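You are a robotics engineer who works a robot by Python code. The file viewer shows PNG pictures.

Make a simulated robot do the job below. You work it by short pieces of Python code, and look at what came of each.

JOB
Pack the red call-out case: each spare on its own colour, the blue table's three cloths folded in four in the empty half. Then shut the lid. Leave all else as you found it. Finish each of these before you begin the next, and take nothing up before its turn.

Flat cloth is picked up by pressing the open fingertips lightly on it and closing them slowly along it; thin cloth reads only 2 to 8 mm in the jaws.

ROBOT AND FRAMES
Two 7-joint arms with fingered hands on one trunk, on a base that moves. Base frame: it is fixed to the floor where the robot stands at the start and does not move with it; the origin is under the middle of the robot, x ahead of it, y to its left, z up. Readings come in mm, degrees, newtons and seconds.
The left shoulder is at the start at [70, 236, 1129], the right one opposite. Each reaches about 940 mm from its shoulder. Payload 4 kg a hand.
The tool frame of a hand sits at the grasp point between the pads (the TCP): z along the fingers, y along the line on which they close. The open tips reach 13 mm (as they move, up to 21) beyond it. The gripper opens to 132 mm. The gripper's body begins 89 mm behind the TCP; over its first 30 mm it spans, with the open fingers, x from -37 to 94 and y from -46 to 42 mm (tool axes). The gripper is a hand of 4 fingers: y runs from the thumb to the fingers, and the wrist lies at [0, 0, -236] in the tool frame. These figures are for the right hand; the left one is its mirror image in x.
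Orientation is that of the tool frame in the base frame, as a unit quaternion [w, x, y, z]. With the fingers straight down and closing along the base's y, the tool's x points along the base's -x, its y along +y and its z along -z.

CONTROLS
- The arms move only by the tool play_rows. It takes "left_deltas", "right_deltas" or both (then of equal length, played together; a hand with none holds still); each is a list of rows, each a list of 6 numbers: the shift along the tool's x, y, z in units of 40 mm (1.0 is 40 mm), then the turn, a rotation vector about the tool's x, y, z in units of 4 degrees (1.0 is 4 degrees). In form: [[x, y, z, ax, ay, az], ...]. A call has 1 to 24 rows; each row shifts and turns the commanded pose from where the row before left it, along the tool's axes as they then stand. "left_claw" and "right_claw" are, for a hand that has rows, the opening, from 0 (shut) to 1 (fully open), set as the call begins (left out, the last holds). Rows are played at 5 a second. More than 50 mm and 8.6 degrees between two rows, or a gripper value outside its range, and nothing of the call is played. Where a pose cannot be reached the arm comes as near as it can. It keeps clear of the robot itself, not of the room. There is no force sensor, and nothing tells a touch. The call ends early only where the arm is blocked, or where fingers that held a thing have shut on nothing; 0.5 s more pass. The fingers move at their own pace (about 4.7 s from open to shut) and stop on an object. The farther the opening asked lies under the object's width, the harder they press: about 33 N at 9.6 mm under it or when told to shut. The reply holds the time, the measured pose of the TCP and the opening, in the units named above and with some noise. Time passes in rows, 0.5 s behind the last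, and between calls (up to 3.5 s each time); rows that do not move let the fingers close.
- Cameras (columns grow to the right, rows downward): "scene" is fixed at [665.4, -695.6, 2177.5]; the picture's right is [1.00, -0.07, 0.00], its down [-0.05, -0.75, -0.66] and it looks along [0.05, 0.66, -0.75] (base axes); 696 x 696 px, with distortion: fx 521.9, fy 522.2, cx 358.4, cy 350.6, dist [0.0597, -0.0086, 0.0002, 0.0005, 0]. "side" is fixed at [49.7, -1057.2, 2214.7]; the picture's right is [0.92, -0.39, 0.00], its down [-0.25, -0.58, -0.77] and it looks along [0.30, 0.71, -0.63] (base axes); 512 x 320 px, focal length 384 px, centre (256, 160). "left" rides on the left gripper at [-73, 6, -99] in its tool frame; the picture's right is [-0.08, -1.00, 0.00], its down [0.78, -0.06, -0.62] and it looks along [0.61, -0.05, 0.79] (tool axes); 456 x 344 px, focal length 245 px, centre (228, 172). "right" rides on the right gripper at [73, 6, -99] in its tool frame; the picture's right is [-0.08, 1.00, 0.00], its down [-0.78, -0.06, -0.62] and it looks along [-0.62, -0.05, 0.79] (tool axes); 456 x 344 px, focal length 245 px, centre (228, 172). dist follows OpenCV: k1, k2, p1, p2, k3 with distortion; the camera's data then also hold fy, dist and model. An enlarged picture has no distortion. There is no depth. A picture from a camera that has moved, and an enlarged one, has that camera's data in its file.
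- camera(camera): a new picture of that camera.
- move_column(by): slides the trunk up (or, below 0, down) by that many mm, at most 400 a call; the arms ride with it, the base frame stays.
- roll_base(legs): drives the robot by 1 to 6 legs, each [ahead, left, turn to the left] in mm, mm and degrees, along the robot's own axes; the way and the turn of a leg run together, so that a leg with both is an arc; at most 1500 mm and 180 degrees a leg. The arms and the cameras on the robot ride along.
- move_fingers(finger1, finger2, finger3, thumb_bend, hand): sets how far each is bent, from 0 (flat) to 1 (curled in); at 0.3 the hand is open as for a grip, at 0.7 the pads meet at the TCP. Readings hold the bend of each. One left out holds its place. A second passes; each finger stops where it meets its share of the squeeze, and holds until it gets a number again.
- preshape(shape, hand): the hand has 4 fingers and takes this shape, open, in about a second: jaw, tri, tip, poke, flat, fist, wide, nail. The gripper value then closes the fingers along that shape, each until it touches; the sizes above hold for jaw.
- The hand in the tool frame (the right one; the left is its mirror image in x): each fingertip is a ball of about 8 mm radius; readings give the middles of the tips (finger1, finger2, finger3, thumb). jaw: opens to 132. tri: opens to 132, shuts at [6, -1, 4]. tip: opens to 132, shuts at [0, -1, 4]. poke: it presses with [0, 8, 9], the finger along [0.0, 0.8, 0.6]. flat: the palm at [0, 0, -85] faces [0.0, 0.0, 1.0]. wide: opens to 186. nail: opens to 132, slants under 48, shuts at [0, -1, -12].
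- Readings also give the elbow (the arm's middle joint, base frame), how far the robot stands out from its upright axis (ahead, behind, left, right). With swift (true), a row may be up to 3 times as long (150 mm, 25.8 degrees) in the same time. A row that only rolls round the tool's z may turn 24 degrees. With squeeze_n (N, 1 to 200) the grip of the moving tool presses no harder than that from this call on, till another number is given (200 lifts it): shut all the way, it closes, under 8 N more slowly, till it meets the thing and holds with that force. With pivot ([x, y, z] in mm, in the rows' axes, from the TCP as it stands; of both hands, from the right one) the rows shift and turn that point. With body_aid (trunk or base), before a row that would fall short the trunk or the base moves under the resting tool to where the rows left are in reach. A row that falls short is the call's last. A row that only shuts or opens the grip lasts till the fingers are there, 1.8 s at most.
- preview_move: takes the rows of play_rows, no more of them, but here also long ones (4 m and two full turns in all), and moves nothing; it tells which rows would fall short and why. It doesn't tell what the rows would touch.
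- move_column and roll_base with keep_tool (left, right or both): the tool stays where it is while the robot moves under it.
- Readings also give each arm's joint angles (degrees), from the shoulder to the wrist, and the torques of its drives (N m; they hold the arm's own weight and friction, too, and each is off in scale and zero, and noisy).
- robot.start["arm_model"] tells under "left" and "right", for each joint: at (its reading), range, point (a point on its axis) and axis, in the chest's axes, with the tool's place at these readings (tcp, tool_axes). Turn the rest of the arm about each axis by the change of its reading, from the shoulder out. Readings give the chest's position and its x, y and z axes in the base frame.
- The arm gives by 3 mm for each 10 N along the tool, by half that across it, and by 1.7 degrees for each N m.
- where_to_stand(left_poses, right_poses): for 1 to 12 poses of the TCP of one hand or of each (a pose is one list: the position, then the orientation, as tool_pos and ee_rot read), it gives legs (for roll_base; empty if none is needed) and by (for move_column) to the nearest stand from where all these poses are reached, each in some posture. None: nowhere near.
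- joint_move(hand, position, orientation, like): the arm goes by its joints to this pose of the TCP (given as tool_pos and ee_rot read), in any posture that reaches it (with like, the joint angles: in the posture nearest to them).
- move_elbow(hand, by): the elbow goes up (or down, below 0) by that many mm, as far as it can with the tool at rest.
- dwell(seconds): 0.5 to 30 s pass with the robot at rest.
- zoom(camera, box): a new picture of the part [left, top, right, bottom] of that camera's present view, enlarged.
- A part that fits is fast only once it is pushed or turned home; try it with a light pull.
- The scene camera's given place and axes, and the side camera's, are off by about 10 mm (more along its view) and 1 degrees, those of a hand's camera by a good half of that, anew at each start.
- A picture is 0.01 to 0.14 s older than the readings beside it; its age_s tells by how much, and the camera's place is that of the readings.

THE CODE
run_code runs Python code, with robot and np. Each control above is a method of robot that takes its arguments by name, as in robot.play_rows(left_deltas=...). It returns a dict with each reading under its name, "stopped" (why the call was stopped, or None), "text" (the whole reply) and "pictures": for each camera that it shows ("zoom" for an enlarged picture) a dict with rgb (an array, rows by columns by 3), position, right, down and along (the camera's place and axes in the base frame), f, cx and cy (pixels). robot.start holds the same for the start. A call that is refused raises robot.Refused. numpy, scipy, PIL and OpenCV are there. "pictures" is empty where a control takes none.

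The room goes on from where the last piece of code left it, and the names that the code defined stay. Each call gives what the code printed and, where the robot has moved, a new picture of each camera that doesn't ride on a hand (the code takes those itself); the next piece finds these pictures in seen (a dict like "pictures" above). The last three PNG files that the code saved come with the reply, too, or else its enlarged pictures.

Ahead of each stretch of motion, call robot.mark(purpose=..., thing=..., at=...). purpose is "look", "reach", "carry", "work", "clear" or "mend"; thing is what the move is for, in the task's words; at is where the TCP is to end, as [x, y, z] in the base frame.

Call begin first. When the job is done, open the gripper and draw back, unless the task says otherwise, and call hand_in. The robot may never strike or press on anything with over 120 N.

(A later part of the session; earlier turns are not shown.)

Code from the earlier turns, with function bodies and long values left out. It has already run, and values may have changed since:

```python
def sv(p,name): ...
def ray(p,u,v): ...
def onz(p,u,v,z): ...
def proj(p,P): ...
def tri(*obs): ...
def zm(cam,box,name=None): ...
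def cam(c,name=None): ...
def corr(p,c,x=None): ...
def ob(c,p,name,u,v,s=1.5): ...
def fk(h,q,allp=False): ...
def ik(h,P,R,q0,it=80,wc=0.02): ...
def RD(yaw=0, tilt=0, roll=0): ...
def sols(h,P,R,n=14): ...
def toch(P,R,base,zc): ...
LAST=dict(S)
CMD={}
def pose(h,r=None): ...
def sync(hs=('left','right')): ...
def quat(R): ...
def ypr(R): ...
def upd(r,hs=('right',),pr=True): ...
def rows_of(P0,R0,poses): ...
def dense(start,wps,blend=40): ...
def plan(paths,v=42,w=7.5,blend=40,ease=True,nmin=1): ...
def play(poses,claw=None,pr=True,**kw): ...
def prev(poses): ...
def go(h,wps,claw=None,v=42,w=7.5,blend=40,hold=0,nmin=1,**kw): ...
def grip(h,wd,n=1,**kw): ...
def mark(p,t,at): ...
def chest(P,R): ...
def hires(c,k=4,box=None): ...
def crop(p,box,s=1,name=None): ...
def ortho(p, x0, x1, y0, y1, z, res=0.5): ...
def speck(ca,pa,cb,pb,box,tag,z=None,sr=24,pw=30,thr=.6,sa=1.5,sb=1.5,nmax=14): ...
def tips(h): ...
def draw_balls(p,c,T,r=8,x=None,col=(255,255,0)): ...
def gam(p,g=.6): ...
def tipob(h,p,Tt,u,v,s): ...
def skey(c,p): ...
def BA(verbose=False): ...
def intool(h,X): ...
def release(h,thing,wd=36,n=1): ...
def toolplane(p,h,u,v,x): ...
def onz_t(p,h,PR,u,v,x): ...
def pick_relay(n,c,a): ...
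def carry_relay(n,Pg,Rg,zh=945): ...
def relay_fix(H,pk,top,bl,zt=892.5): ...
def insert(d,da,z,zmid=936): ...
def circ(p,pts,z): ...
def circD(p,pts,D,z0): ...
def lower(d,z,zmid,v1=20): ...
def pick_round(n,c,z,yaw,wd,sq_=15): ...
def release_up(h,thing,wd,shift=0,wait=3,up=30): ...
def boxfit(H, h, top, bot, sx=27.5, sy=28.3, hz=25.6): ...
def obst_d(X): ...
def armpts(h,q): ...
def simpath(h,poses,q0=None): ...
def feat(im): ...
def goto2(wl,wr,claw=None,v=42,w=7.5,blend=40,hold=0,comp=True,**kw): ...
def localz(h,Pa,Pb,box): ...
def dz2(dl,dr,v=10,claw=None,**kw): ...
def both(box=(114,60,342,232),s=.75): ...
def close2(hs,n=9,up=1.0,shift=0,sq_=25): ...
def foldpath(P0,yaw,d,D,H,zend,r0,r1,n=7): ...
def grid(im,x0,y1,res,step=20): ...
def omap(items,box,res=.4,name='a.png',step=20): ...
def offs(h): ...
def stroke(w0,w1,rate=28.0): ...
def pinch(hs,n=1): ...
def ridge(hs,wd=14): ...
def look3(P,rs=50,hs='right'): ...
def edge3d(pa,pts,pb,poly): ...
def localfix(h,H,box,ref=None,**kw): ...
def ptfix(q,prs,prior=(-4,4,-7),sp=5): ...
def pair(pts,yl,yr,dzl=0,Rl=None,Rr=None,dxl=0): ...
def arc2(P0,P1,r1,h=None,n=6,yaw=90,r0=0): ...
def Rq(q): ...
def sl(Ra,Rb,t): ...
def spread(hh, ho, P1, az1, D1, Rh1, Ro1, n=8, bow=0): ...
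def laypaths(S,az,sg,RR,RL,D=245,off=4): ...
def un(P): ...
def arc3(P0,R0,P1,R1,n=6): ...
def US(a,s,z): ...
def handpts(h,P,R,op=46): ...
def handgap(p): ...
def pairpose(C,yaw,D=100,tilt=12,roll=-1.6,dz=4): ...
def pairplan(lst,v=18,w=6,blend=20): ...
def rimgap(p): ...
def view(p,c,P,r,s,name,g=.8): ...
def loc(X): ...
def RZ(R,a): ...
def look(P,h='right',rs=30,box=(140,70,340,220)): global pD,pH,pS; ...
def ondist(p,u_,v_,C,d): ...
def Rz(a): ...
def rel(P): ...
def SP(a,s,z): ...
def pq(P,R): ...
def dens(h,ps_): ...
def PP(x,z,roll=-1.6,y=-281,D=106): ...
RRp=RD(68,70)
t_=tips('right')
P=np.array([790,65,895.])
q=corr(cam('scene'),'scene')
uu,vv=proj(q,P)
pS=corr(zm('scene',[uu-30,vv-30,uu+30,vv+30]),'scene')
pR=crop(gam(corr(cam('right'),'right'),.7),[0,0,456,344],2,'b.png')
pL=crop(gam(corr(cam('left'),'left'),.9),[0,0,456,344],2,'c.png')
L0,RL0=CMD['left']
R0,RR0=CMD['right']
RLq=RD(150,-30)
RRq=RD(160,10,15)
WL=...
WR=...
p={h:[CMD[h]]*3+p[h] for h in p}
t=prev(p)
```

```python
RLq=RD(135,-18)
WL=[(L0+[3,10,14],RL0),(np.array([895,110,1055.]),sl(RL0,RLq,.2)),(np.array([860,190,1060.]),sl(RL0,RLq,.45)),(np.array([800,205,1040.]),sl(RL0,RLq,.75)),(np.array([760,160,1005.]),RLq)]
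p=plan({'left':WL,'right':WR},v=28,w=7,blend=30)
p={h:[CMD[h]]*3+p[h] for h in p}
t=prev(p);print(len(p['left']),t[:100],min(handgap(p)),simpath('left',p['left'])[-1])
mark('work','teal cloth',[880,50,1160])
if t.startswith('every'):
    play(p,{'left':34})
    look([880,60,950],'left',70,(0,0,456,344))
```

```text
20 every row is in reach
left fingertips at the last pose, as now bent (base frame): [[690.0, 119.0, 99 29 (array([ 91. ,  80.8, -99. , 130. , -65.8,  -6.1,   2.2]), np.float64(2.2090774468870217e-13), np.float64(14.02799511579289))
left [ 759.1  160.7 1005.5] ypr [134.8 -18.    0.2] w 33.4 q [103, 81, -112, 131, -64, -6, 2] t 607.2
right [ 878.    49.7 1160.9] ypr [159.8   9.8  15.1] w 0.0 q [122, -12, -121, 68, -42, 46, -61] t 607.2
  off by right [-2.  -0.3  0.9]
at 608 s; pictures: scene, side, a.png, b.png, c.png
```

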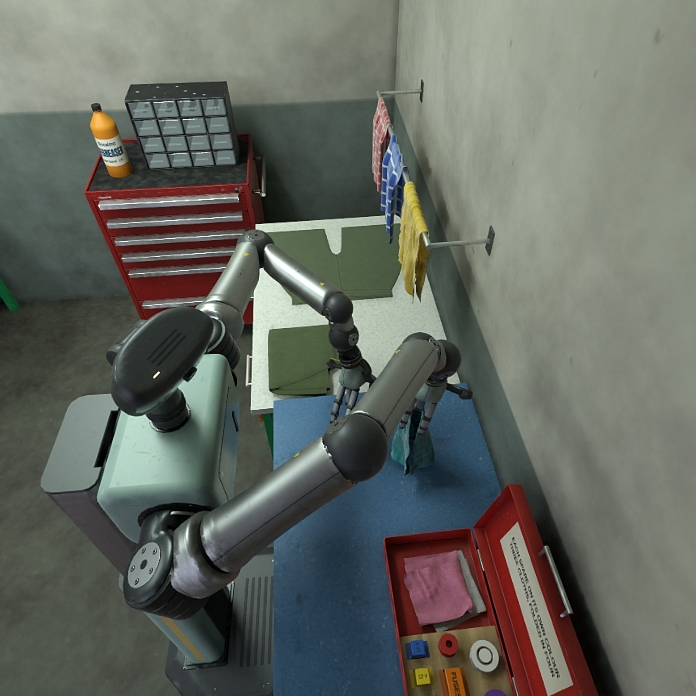

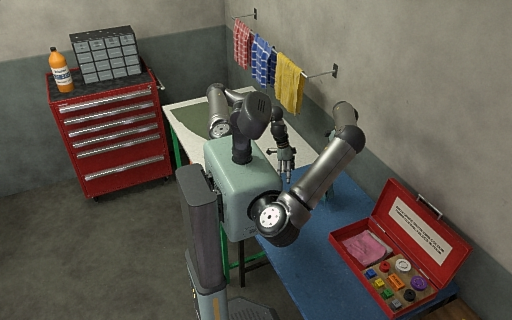

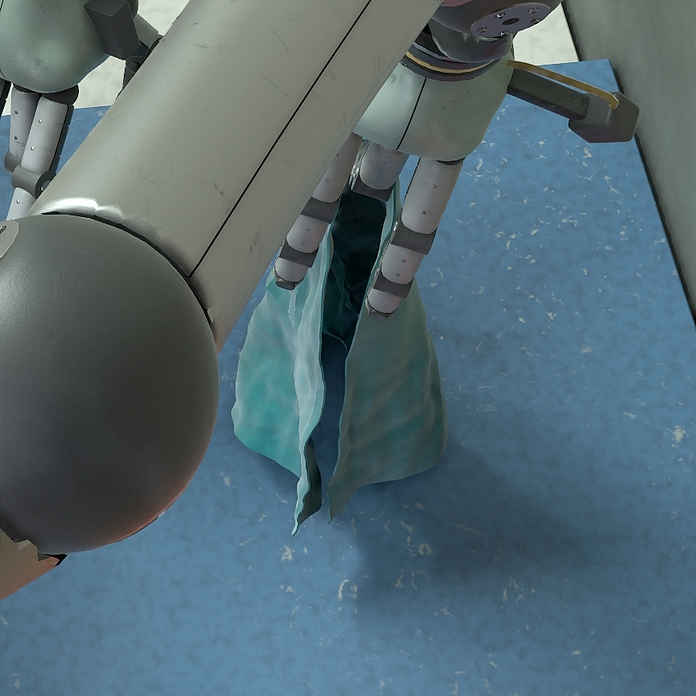

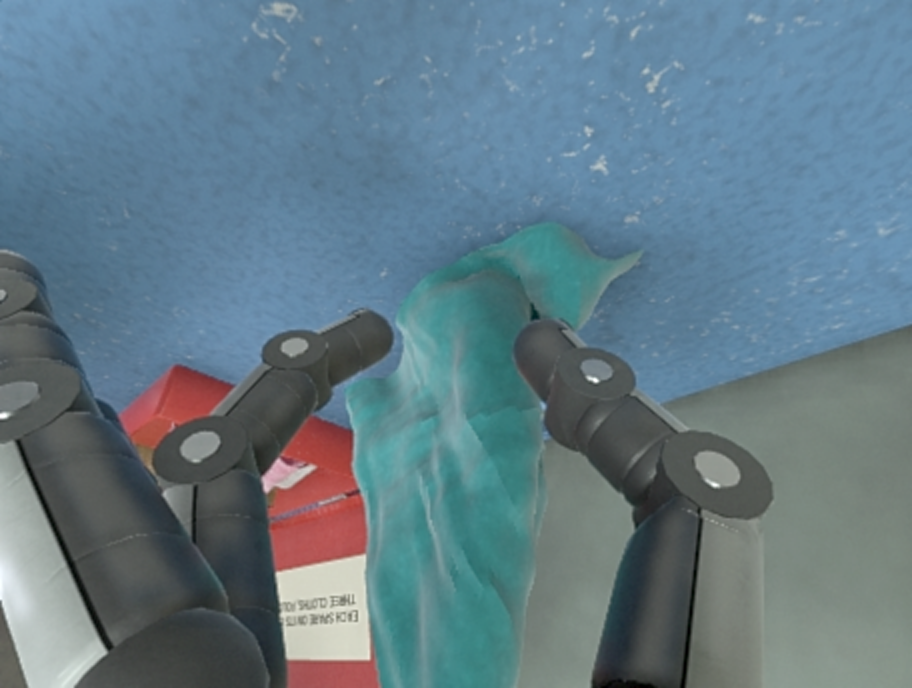

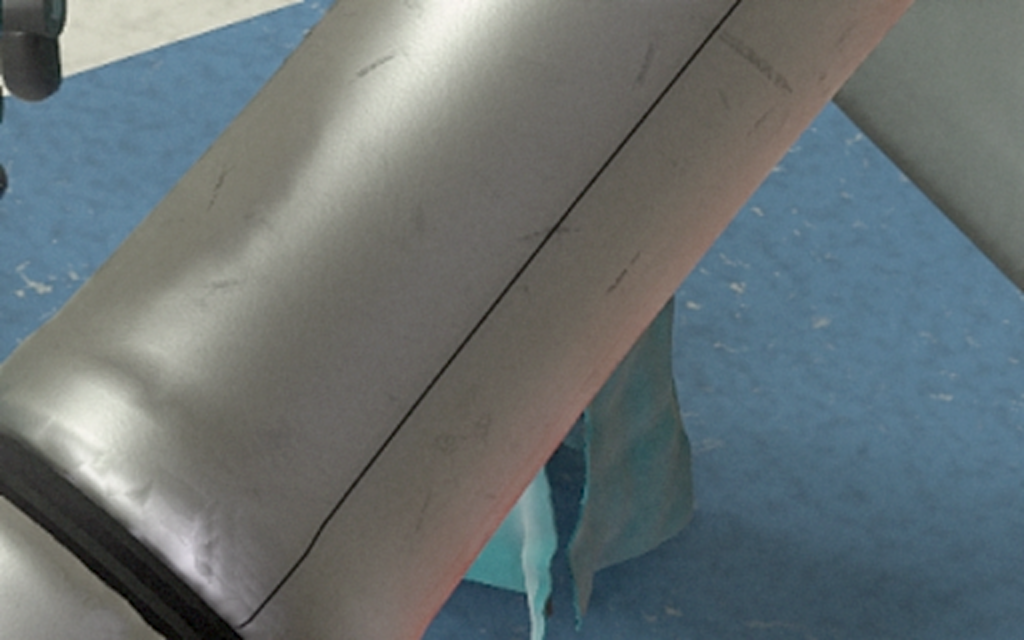

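```python
P=np.array([855,5,905.])
q=corr(cam('scene'),'scene');uu,vv=proj(q,P);pS=corr(zm('scene',[uu-25,vv-25,uu+25,vv+25]),'scene');sv(gam(pS,.8),'a.png')
q=corr(cam('side'),'side');uu,vv=proj(q,P);pD=crop(gam(corr(zm('side',[uu-24,vv-15,uu+24,vv+15]),'side'),.7),[0,0,512,320],2,'b.png')
pR=crop(gam(corr(cam('right'),'right'),.8),[0,0,456,344],2,'c.png');print(proj(pR,P))
```

```text
[668.5  10.8]
at 608 s; pictures: a.png, b.png, c.png
```

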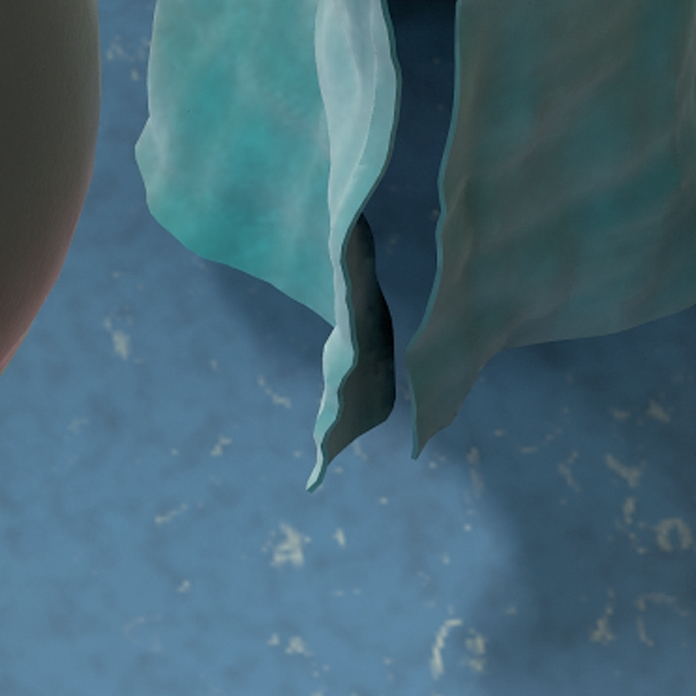

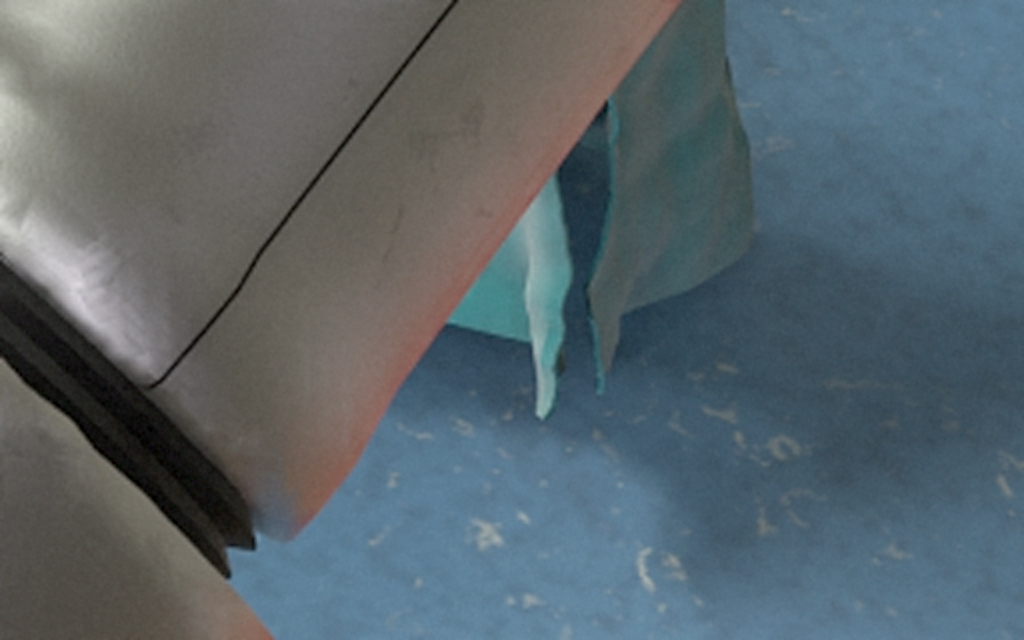

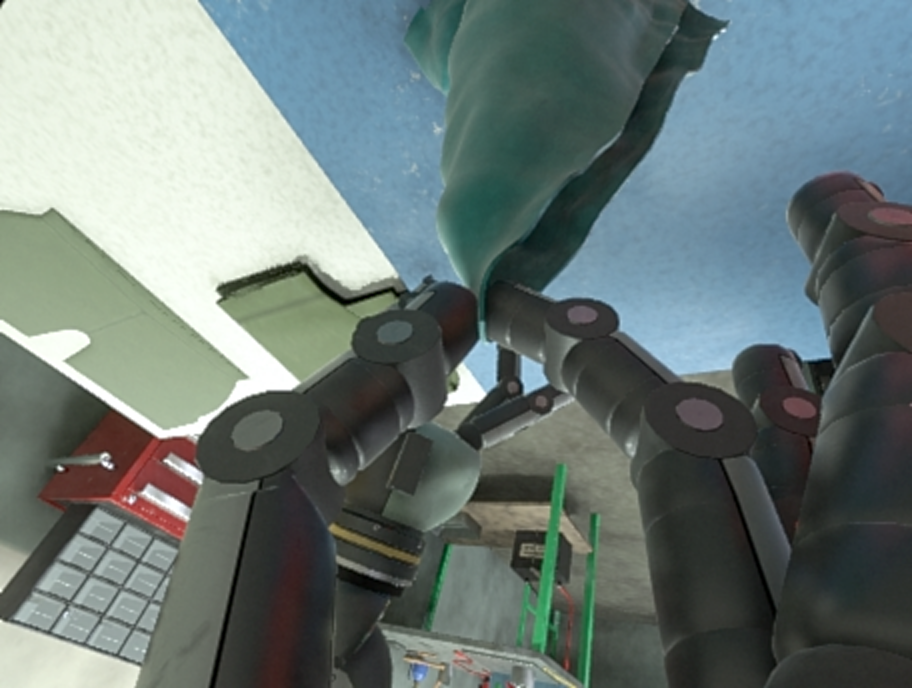

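```python
print('G',tri((pS,309,490),(pD,541,417),(pR,727,22)));print('F',tri((pS,416,459),(pD,599,393)),tri((pS,416,459),(pD,599,393),(pR,690,2)))
print('G upper');edge3d(pS,[(325,445),(338,400),(352,350),(347,260),(385,170),(397,80)],pR,[(727,22),(712,40),(700,68),(685,75),(668,100),(660,135),(620,185),(580,245)])
print('G lower');edge3d(pS,[(345,445),(385,420),(393,395)],pR,[(727,22),(705,12),(690,2)])
print('F upper');edge3d(pS,[(412,400),(407,350),(430,300),(440,200)],pD,[(599,393),(596,350),(590,290),(605,240),(615,120)])
```

```text
G (array([840.6, -23.4, 909.5]), [1.5, 1.3, 2.3])
F (array([863.6, -14.8, 899.7]), [0.1, 0.1]) (array([860.3, -12. , 900.8]), [4.6, 4.4, 8.9])
G upper
(325, 445) [843.2 -21.4 920.7] [0.6, 0.6]
(338, 400) [845.7 -19.2 932.8] [0.0, 0.0]
(352, 350) [848.  -16.  945.7] [0.0, 0.0]
(347, 260) [846.7  -8.7 966.2] [0.0, 0.0]
(385, 170) [852.5  -5.7 992.6] [0.0, 0.0]
(397, 80) [ 854.9    3.2 1009.1] [0.0, 0.0]
G lower
(345, 445) [851.1  -6.5 892.2] [0.4, 0.4]
(385, 420) [856.4  -7.3 904.9] [2.2, 2.2]
(393, 395) [858.1  -6.8 912.7] [1.5, 1.5]
F upper
(412, 400) [862.2 -11.2 916.2] [0.0, 0.0]
(407, 350) [860.  -10.9 934.8] [0.0, 0.0]
(430, 300) [864.2  -6.6 945.7] [0.0, 0.0]
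(440, 200) [865.2  -1.5 972.1] [0.6, 0.6]
at 608 s; pictures: none, as the robot has not moved
```

```python
RLg=RD(212,-58);G=np.array([840.6,-23.4,909.5])+[4,0,4]
pin=G+[7.5,10.5,8];Tg=pin-5*RLg[:,2];pre=Tg-RLg[:,2]*32;print(Tg,pre)
L0,RL0=CMD['left']
WL=[(np.array([755,70,990.]),sl(RL0,RLg,.4)),(np.array([780,-20,965.]),sl(RL0,RLg,.85)),(pre,RLg)]
p=plan({'left':WL},v=26,w=7,blend=30);pf=plan({'left':WL+[(Tg,RLg)]},v=26,w=7,blend=10)
t=prev(pf);print(len(p['left']),t[:500]);print(handgap({'left':p['left'],'right':[CMD['right']]*len(p['left'])}))
print([int(m) for q,e,m in simpath('left',pf['left'])],simpath('left',pf['left'])[-1])
print([(P+R@np.array([-94,6,-95])).round() for P,R in pf['left'][-5:]])
```

```text
[848.5 -15.1 924.1] [825.5 -29.5 941.1]
14 left hand would fall short: row 5, 6, 7, 8, 9, 10, 11 (row 5: joint 4 at its end (1 is at the shoulder); short by 15.0 mm and 6.0 degrees; another posture of the arm reaches the last pose; with body_aid the robot looks for a place from which the rows are in reach)
left fingertips at the last pose, as now bent (base frame): [[883.0, -115.0, 912.0], [865.0, -34.0, 922.0], [903.0, -102.0, 951.0], [835.0, 8.0, 924.0]]
[125, 126, 128, 125, 122, 113, 106, 100, 97, 96, 98, 99, 99, 101]
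[11, 7, 3, 0, 0, 0, 0, 0, 0, 0, 0, 0, 0, 0, 0] (array([  94.5,  -23. , -147. ,  103.1,  -84. ,  -27.4,  171.1]), np.float64(32.21576382315629), np.float64(0.0))
[array([657., -66., 949.]), array([682., -85., 932.]), array([ 712., -100.,  915.]), array([733., -94., 901.]), array([741., -89., 895.])]
at 608 s; pictures: scene, side
```

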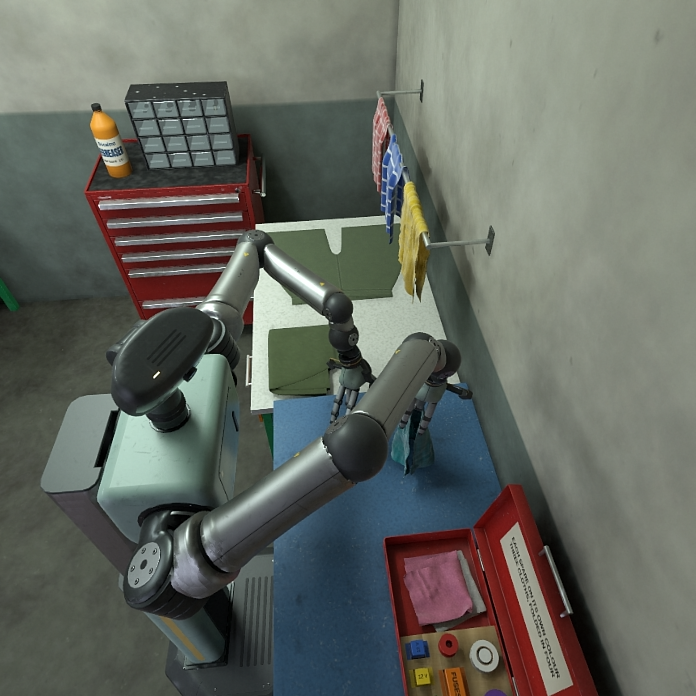

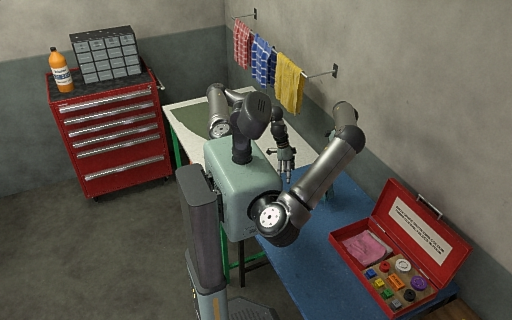

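```python
def trial(yaw,tilt,mid,show=False):
    Rg_=RD(yaw,tilt);Tg=pin-5*Rg_[:,2];pre=Tg-Rg_[:,2]*32
    WL=[(np.array(P,float),RD(y_,t_)) for P,y_,t_ in mid]+[(pre,Rg_)]
    pf=plan({'left':WL+[(Tg,Rg_)]},v=26,w=7,blend=25);res=simpath('left',pf['left']);t=prev(pf)
    print(yaw,tilt,len(res),t[:230].replace('\n',' ') if not t.startswith('every') else 'OK',[int(m) for q,e,m in res],res[-1][0])
    return WL,Rg_,Tg
trial(212,-58,[((765,70,960),155,-8),((790,-30,960),180,-20)]);
trial(200,-50,[((765,70,960),155,-8),((790,-30,960),180,-20)]);
trial(190,-55,[((765,70,960),150,-8),((790,-30,960),170,-25)]);
trial(212,-40,[((765,70,960),155,-8),((795,-35,965),185,-15)]);
```

```text
212 -58 18 left hand would fall short: row 16 (row 16: joint 2, 3, 5, 7 at its end (1 is at the shoulder); short by 3.0 mm and 6.0 degrees; another posture of the arm reaches the last pose; with body_aid the robot looks for a place from whic [13, 13, 14, 13, 12, 12, 12, 11, 10, 7, 4, 2, 0, 0, 0, 0, 0, 0] [  94.5  -23.  -147.   103.1  -84.   -27.4  171.1]
200 -50 16 OK [13, 13, 14, 13, 12, 12, 12, 11, 10, 8, 5, 2, 0, 0, 0, 0] [  95.6   -7.3 -141.4  112.7  -84.   -44.3  154.6]
190 -55 16 left hand would fall short: row 14 (row 14: joint 3, 5 at its end (1 is at the shoulder); short by 4.0 mm and 5.0 degrees; another posture of the arm reaches the last pose; with body_aid the robot looks for a place from which the  [13, 13, 14, 13, 13, 14, 14, 13, 12, 9, 4, 0, 0, 0, 0, 0] [  94.3  -11.  -147.   115.6  -84.   -55.   159.4]
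212 -40 16 OK [13, 13, 14, 13, 12, 12, 11, 11, 10, 9, 7, 6, 4, 2, 3, 4] [  97.4   -0.3 -132.9  108.6  -79.7  -31.1  146.6]
at 608 s; pictures: scene, side
```

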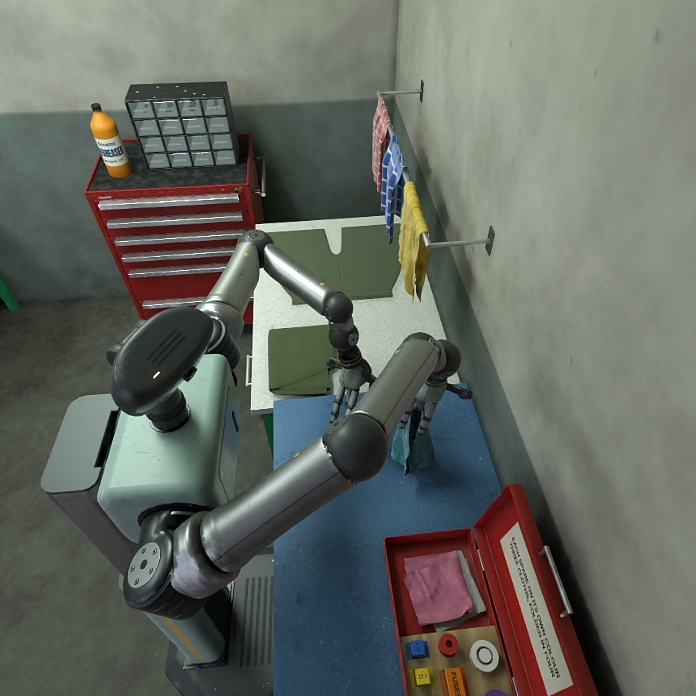

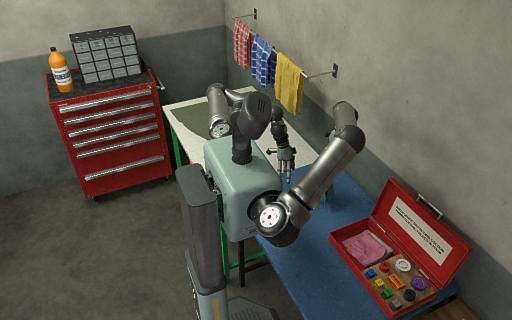

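```python
WL,RLg,Tg=trial(212,-44,[((765,70,962),155,-8),((790,-35,968),187,-18)])
p=plan({'left':WL},v=26,w=7,blend=25);t=prev(p);print(t[:100]);print(handgap({'left':p['left'],'right':[CMD['right']]*len(p['left'])}),Tg)
mark('reach','teal cloth corner',list(Tg.round()))
if t.startswith('every'):
    play(p,{'left':24});print(tips('left'))
    look([845,-20,925],'left',25,(140,70,340,220))
```

```text
212 -44 17 OK [13, 13, 14, 13, 12, 12, 11, 10, 10, 9, 8, 6, 4, 2, 0, 2, 2] [  97.    -5.  -135.9  107.8  -81.9  -31.7  152.5]
every row is in reach
left fingertips at the last pose, as now bent (base frame): [[863.0, -128.0, 9
[117, 106, 92, 79, 72, 64, 50, 40, 35, 37, 41, 47, 54, 61, 65] [849.2 -14.7 925.1]
left [829.3 -26.5 948.7] ypr [-148.   -44.3    0.1] w 23.1 q [102, -10, -136, 114, -82, -26, 160] t 611.2
[[ 862.5 -126.4  940.8]
 [ 842.3  -40.6  945.1]
 [ 890.8 -103.7  970.9]
 [ 820.1   -6.4  945.9]]
at 611 s; pictures: scene, side, a.png, b.png, c.png
```

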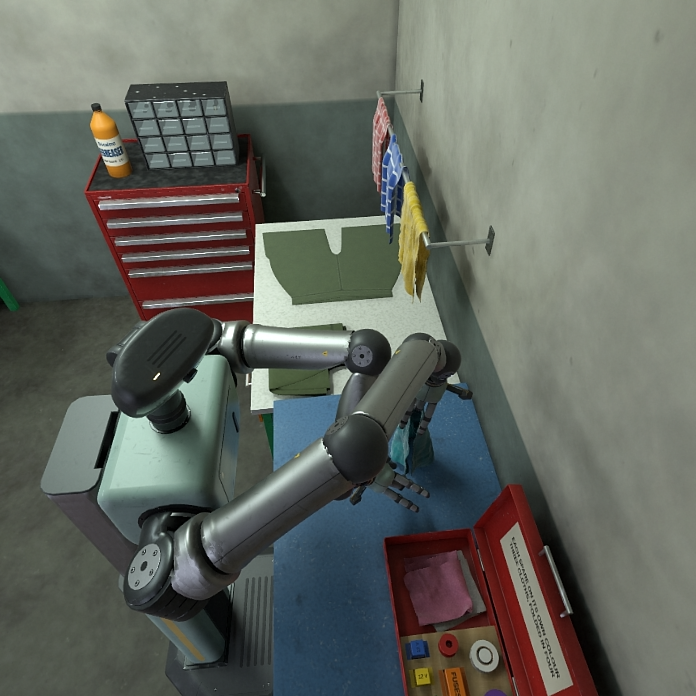

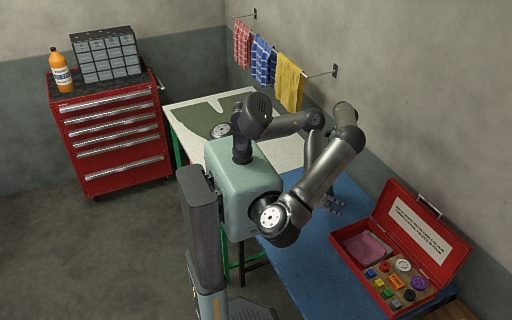

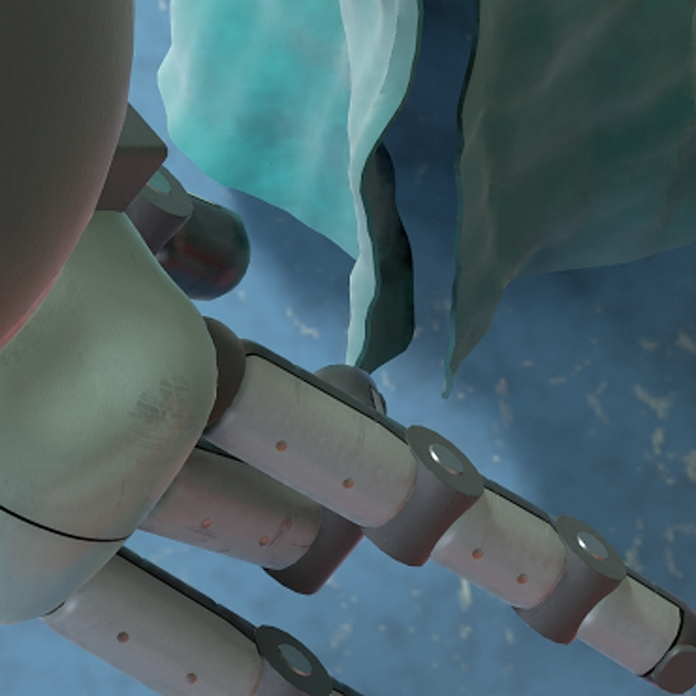

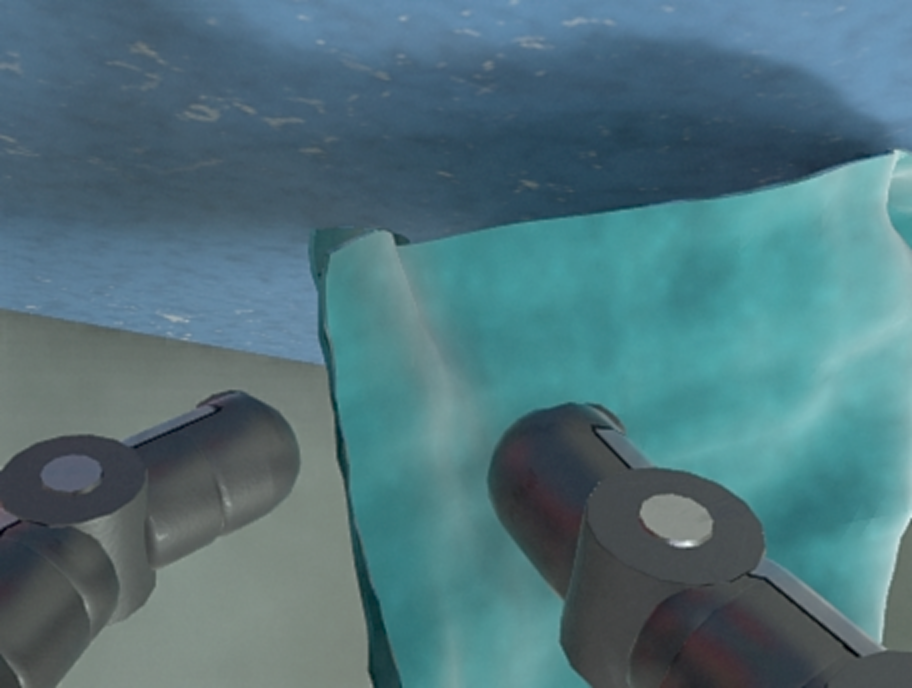

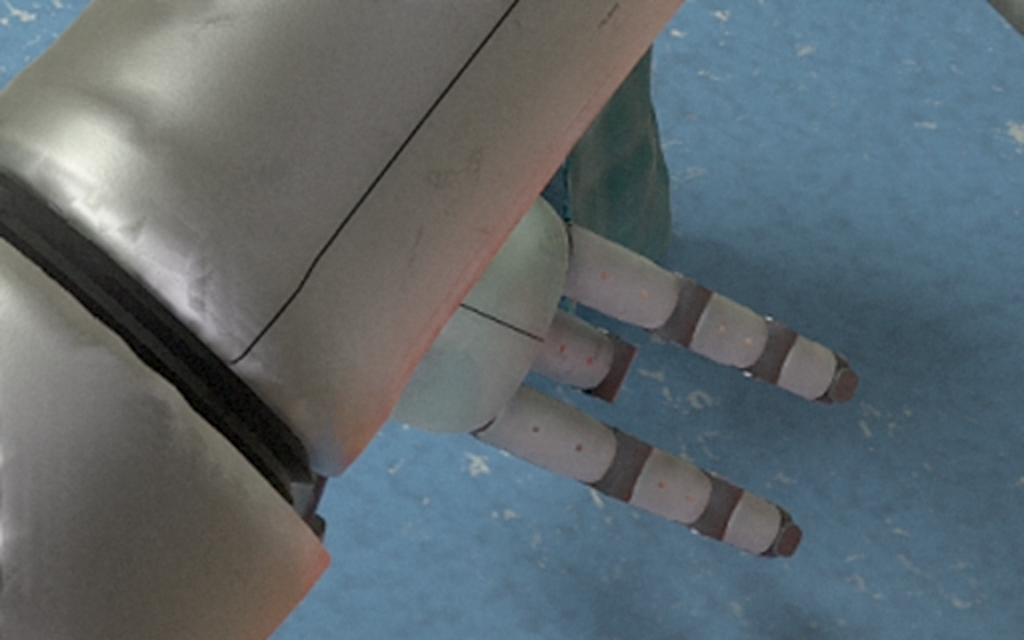

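```python
for nm,X in (('G',[840.6,-23.4,909.5]),('F',[863.6,-14.8,899.7]),('Gup',[848,-16,945.7]),('f2',tips('left')[1]),('th',tips('left')[3])): print(nm,proj(pH,np.array(X)),proj(pS,np.array(X)))
print('thumb',tri((pS,197,248),(pH,565,478)),'f2',tri((pS,342,408),(pH,232,458)))
print('F',tri((pS,447,398),(pH,315,232)))
edge3d(pS,[(358,365),(368,320),(376,275),(365,180)],pH,[(330,255),(326,300),(335,390),(350,490),(365,570),(385,650)])
print('lower');edge3d(pS,[(385,362),(410,345)],pH,[(330,255),(355,240),(385,231),(400,246)])
pz=crop(gam(corr(zm('left',[185,100,265,160]),'left'),.8),[0,0,456,344],2,'b.png')
pR=crop(gam(corr(zm('right',[290,0,410,90]),'right'),.7),[0,0,456,344],2,'c.png')
```

```text
G [374.8 203.5] [334.4 412.5]
F [344.8 198.4] [443.5 388.8]
Gup [377.2 478. ] [379.7 279.8]
f2 [236.1 447.5] [367.6 401.4]
th [563.2 470.4] [226.3 244.6]
thumb (array([815. ,  -9.1, 948. ]), [1.3, 1.3]) f2 (array([837.2, -43.2, 947.4]), [0.3, 0.3])
F (array([862.9, -20.3, 906.7]), [0.2, 0.2])
(358, 365) [843.2 -26.8 933.5] [0.0, 0.0]
(368, 320) [844.9 -23.3 944. ] [0.0, 0.0]
(376, 275) [846.3 -19.6 954.1] [0.0, 0.0]
(365, 180) [845.9 -11.6 970.5] [2.7, 2.7]
lower
(385, 362) [851.8 -13.2 908.9] [0.0, 0.0]
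(410, 345) [857.4  -8.9 906.9] [0.0, 0.0]
at 611 s; pictures: b.png, c.png
```

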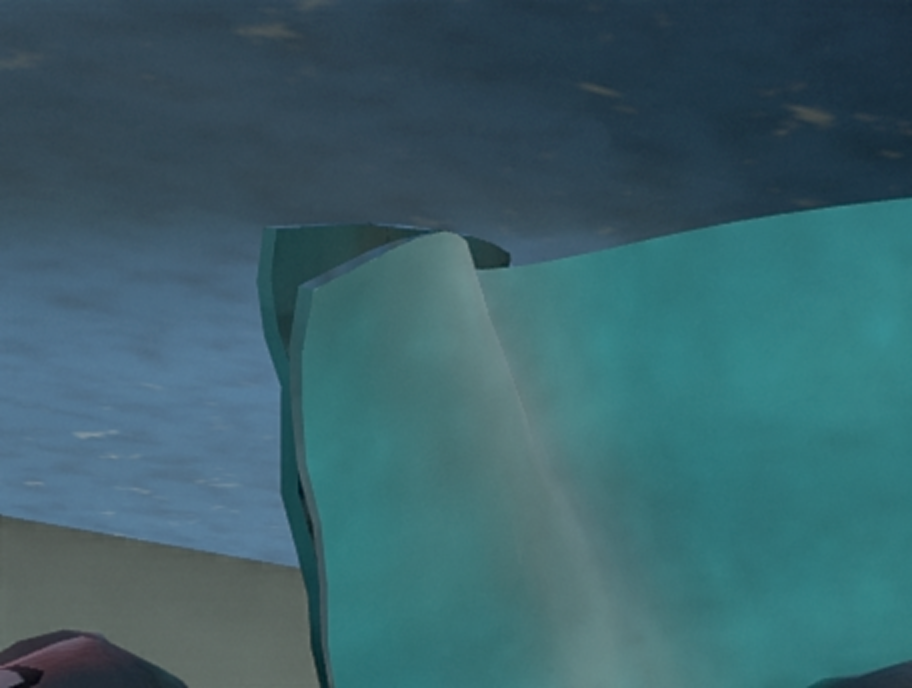

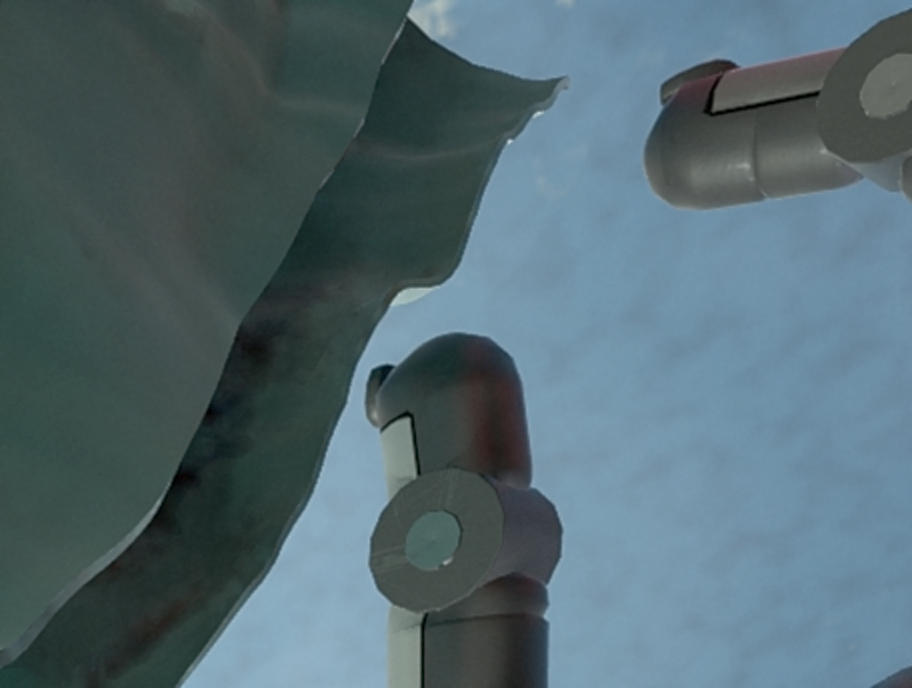

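```python
print('f2 via R+S',tri((pS,342,408),(pR,700,155)),'th via R+S',tri((pS,197,248),(pR,455,400)))
off=np.array([-5,-3,2.]);pzs=dict(pz);pzs['position']=pz['position']+off;pHs=dict(pH);pHs['position']=pH['position']+off
print('G',tri((pzs,305,289),(pR,567,78)),'F',tri((pzs,266,226),(pS,447,398)))
print('G up');edge3d(pS,[(358,365),(368,320),(376,275)],pHs,[(330,255),(326,300),(335,390),(350,490),(365,570),(385,650)])
print('G low');edge3d(pS,[(385,362),(410,345)],pHs,[(330,255),(355,240),(385,231),(400,246)])
print('F up');edge3d(pS,[(452,350),(455,280)],pzs,[(266,226),(260,285),(280,385),(283,490),(300,560),(312,680)])
```

```text
f2 via R+S (array([836. , -37. , 940.3]), [2.7, 2.7]) th via R+S (array([814.4,  -4.2, 942.7]), [0.8, 0.8])
G (array([843.1, -25.6, 917.1]), [3.1, 3.1]) F (array([863.1, -20.7, 906.3]), [0.3, 0.3])
G up
(358, 365) [843.1 -27.  933.9] [0.0, 0.0]
(368, 320) [844.8 -23.5 944.5] [0.0, 0.0]
(376, 275) [846.2 -19.9 954.6] [0.0, 0.0]
G low
(385, 362) [851.9 -13.1 908.7] [0.0, 0.0]
(410, 345) [857.5  -8.8 906.7] [0.0, 0.0]
F up
(452, 350) [863.1 -18.7 921.8] [0.0, 0.0]
(455, 280) [864.3 -13.1 935.2] [1.7, 1.7]
at 611 s; pictures: none, as the robot has not moved
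```

```python
Tg=np.array([850.5,-14.5,923.5])
go('left',[(Tg-RLg[:,2]*14+[1,-2,0],RLg),(Tg,RLg)],claw=20,v=9,blend=8);print(tips('left'))
pH=crop(gam(corr(zm('left',[160,100,300,205]),'left'),.8),[0,0,456,344],2,'b.png')
pR=crop(gam(corr(zm('right',[290,0,410,90]),'right'),.7),[0,0,456,344],2,'c.png')
P=np.array([850,-15,920.]);q=corr(cam('scene'),'scene');uu,vv=proj(q,P);pS=corr(zm('scene',[uu-25,vv-25,uu+25,vv+25]),'scene');sv(gam(pS,.8),'a.png')
```

```text
left [849.4 -15.2 924.3] ypr [-148.2  -44.2    0.1] w 19.8 q [100, -8, -140, 109, -78, -30, 155] t 613.5
[[ 881.8 -111.5  914.4]
 [ 862.3  -28.6  920.8]
 [ 910.4  -95.9  947.4]
 [ 841.4    3.   921.6]]
at 614 s; pictures: scene, side, b.png, c.png, a.png
```

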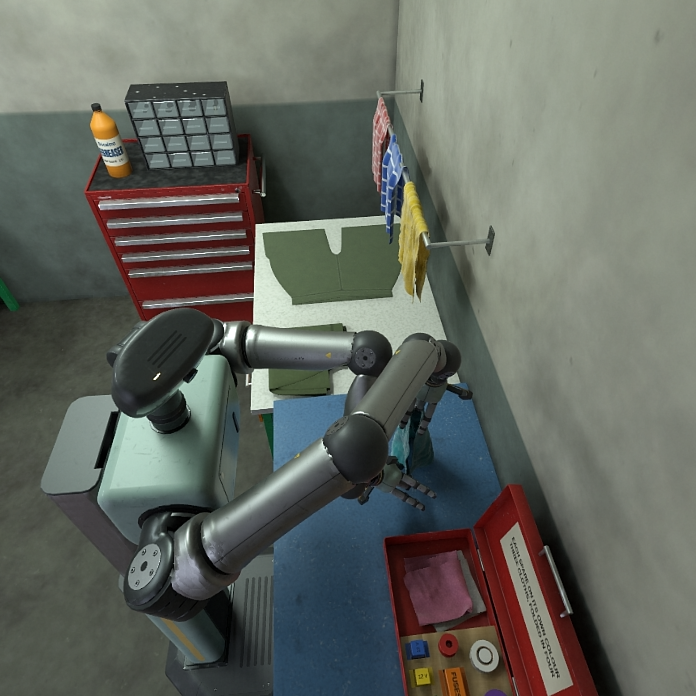

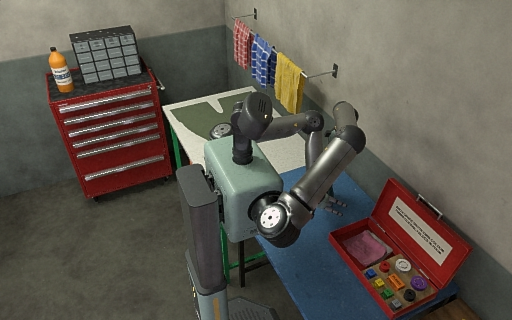

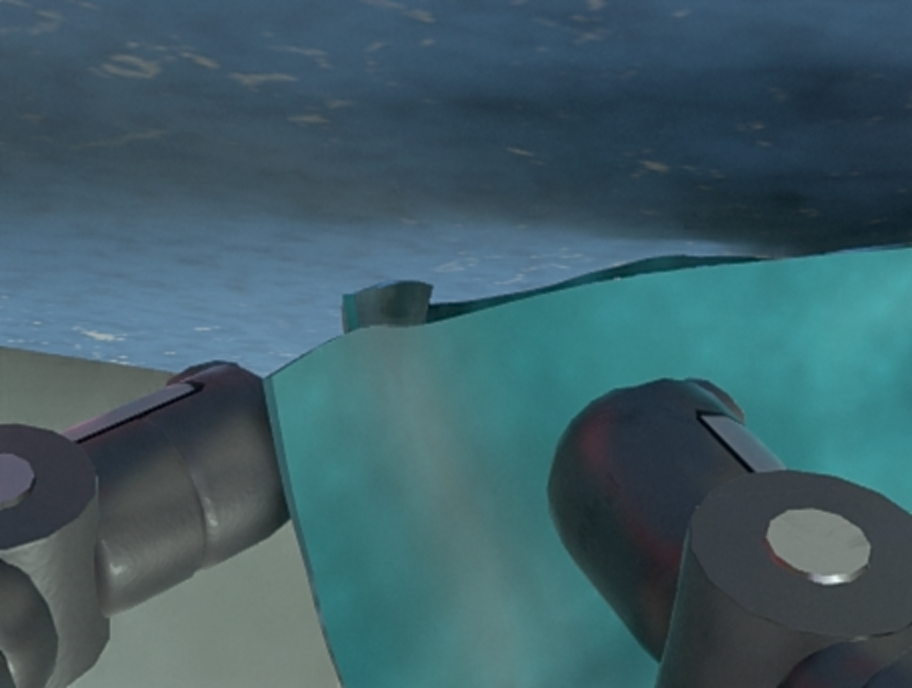

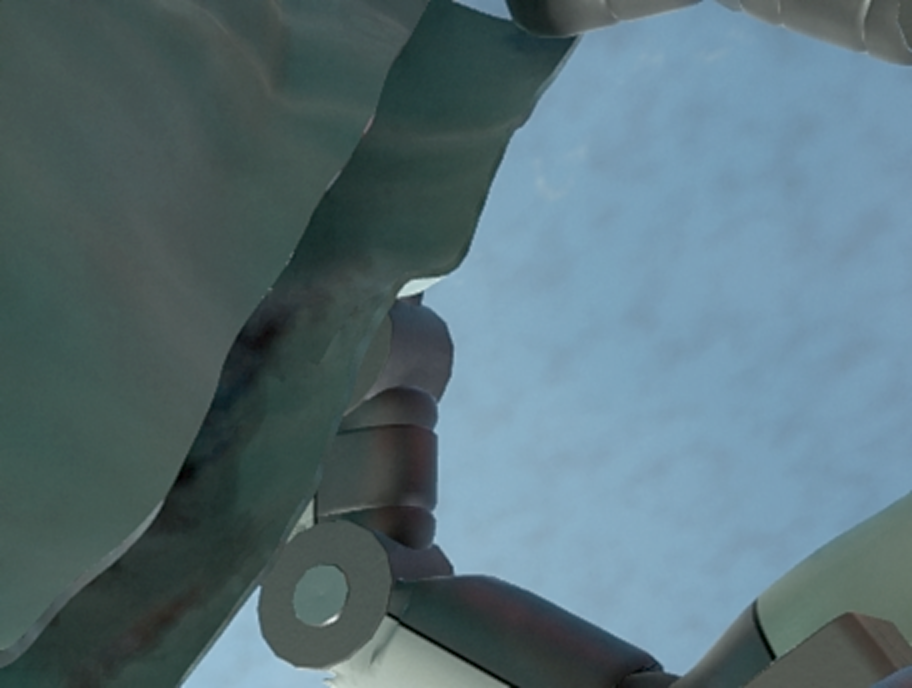

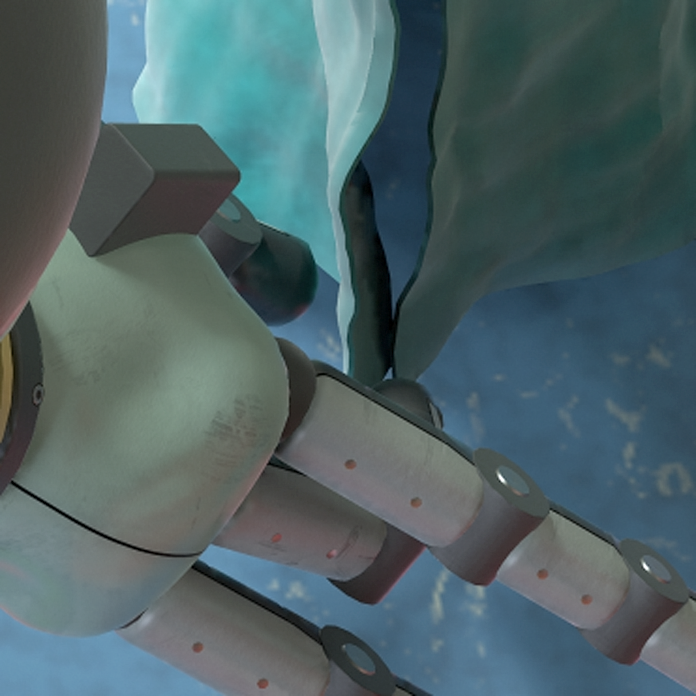

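```python
P,R=pose('left')
def tl(X): return ((np.array(X)-P)@R).round(1)
X,e=tri((pH,268,378),(pz,305,289));print('LL',X,e,tl(X))
pHs=dict(pH);pHs['position']=pH['position']+off
for q in ((346,370),(350,320)):
    pts=[(268+ (290-268)*t,378+(515-378)*t) for t in np.linspace(0,2.2,60)]
    X,e=min((tri((pS,*q),(pHs,*w)) for w in pts),key=lambda r:r[1][0]);print(q,X,e,tl(X-off))
X,e=tri((pHs,268,378),(pR,583,30));print('LR',X,e,tl(X-off))
X,e=tri((pH,345,295),(pz,266,226));print('F',X,e,tl(X))
print(LAST['left_fingertips'])
```

```text
LL [833.8 -36.5 920.5] [2.1, 2.1] [-20.1   9.9 -14.4]
(346, 370) [845.7 -27.9 938.9] [0.1, 0.1] [  5.8   8.9 -11.8]
(350, 320) [848.3 -22.8 943.5] [2.7, 2.7] [ 12.6   5.9 -11.7]
LR [848.5 -28.1 918. ] [3.2, 3.2] [-7.1 10.6  4.7]
F [860.6 -19.9 906.4] [1.9, 1.9] [-7.4  9.9 17.8]
[[-23.5, 98.9, -9.2], [0.4, 18.2, 5.2], [22.8, 100.7, -10.2], [0.1, -19.7, 3.9]]
at 614 s; pictures: none, as the robot has not moved
```

```python
def best(pa,q,pb,poly):
    poly=np.array(poly,float);t=np.linspace(0,len(poly)-1,200);pp=np.c_[np.interp(t,np.arange(len(poly)),poly[:,0]),np.interp(t,np.arange(len(poly)),poly[:,1])]
    return min((tri((pa,*q),(pb,*w)) for w in pp),key=lambda r:r[1][0])
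inw=np.array([.72,0,.69])
for q in ((397,375),(396,335),(410,285),(425,240)):
    X,e=best(pS,q,pR,[(470,-50),(430,0),(390,65),(370,125),(330,180),(290,260),(240,335)]);T=tl(X-off);print('F',q,X,e,T,'depth',((T-[0,0,5])@inw).round(1))
for q in ((346,370),(350,320),(348,265),(345,215)):
    X,e=best(pS,q,pR,[(590,20),(578,40),(540,95),(515,130),(490,180),(462,262),(440,280)]);T=tl(X-off);print('G',q,X,e,T,'depth',((T-[0,0,5])@inw).round(1))
X,e=best(pHs,(345,295),pS,[(396,335),(397,375),(395,420),(392,470)]);T=tl(X-off);print('F tip',X,e,T,((T-[0,0,5])@inw).round(1))
print('f2 seen',best(pR,(545,-15),pS,[(405,410),(405,412)]),tips('left')[1])
```

```text
F (397, 375) [859.5 -13.3 908.6] [0.0, 0.0] [-1.3  3.8 23.5] depth 11.8
F (396, 335) [859.3  -9.5 917.3] [0.0, 0.0] [ 6.   0.5 18.5] depth 13.6
F (410, 285) [861.3  -7.  931.6] [0.0, 0.0] [18.2 -0.6 10.3] depth 16.8
F (425, 240) [863.5  -5.3 945.2] [0.0, 0.0] [29.7 -0.9  2.5] depth 19.7
G (346, 370) [847.2 -22.  927.9] [0.0, 0.0] [ 1.4  4.7 -0.9] depth -3.1
G (350, 320) [847.7 -18.  939.7] [0.0, 0.0] [11.5  1.5 -7.5] depth -0.3
G (348, 265) [847.2 -13.3 952.1] [0.0, 0.0] [ 21.5  -2.7 -15. ] depth 1.7
G (345, 215) [846.3  -9.9 964.7] [0.0, 0.0] [ 31.1  -6.1 -23.3] depth 2.9
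F tip [858.6 -19.  906.8] [0.0, 0.0] [-5.3  8.2 22.1] 8.0
f2 seen (array([856.5, -23.2, 917. ]), [3.0, 3.0]) [862.3 -28.6 920.8]
at 614 s; pictures: none, as the robot has not moved
```

```python
L0=CMD['left'][0].copy();iw=np.array([.85,.53,0])
play({'left':[(L0+iw*d,RLg) for d in (0,0,1,2,2,2,2)]},{'left':0},squeeze_n=12);t_=tips('left');print(t_,np.linalg.norm(t_[1]-t_[3]))
pH=crop(gam(corr(zm('left',[160,100,300,205]),'left'),.8),[0,0,456,344],2,'b.png')
pR=crop(gam(corr(zm('right',[290,0,410,90]),'right'),.7),[0,0,456,344],2,'c.png')
P=np.array([850,-15,920.]);q=corr(cam('scene'),'scene');uu,vv=proj(q,P);pS=corr(zm('scene',[uu-25,vv-25,uu+25,vv+25]),'scene');sv(gam(pS,.8),'a.png')
```

```text
left [851.2 -14.2 924.6] ypr [-148.2  -44.2    0.1] w 0.0 q [100, -8, -140, 109, -78, -30, 154] t 616.7
[[880.  -87.  905.9]
 [859.8 -19.1 920.1]
 [908.4 -71.9 938.4]
 [849.8  -6.  920.5]] 16.4708834007165
at 617 s; pictures: scene, side, b.png, c.png, a.png
```

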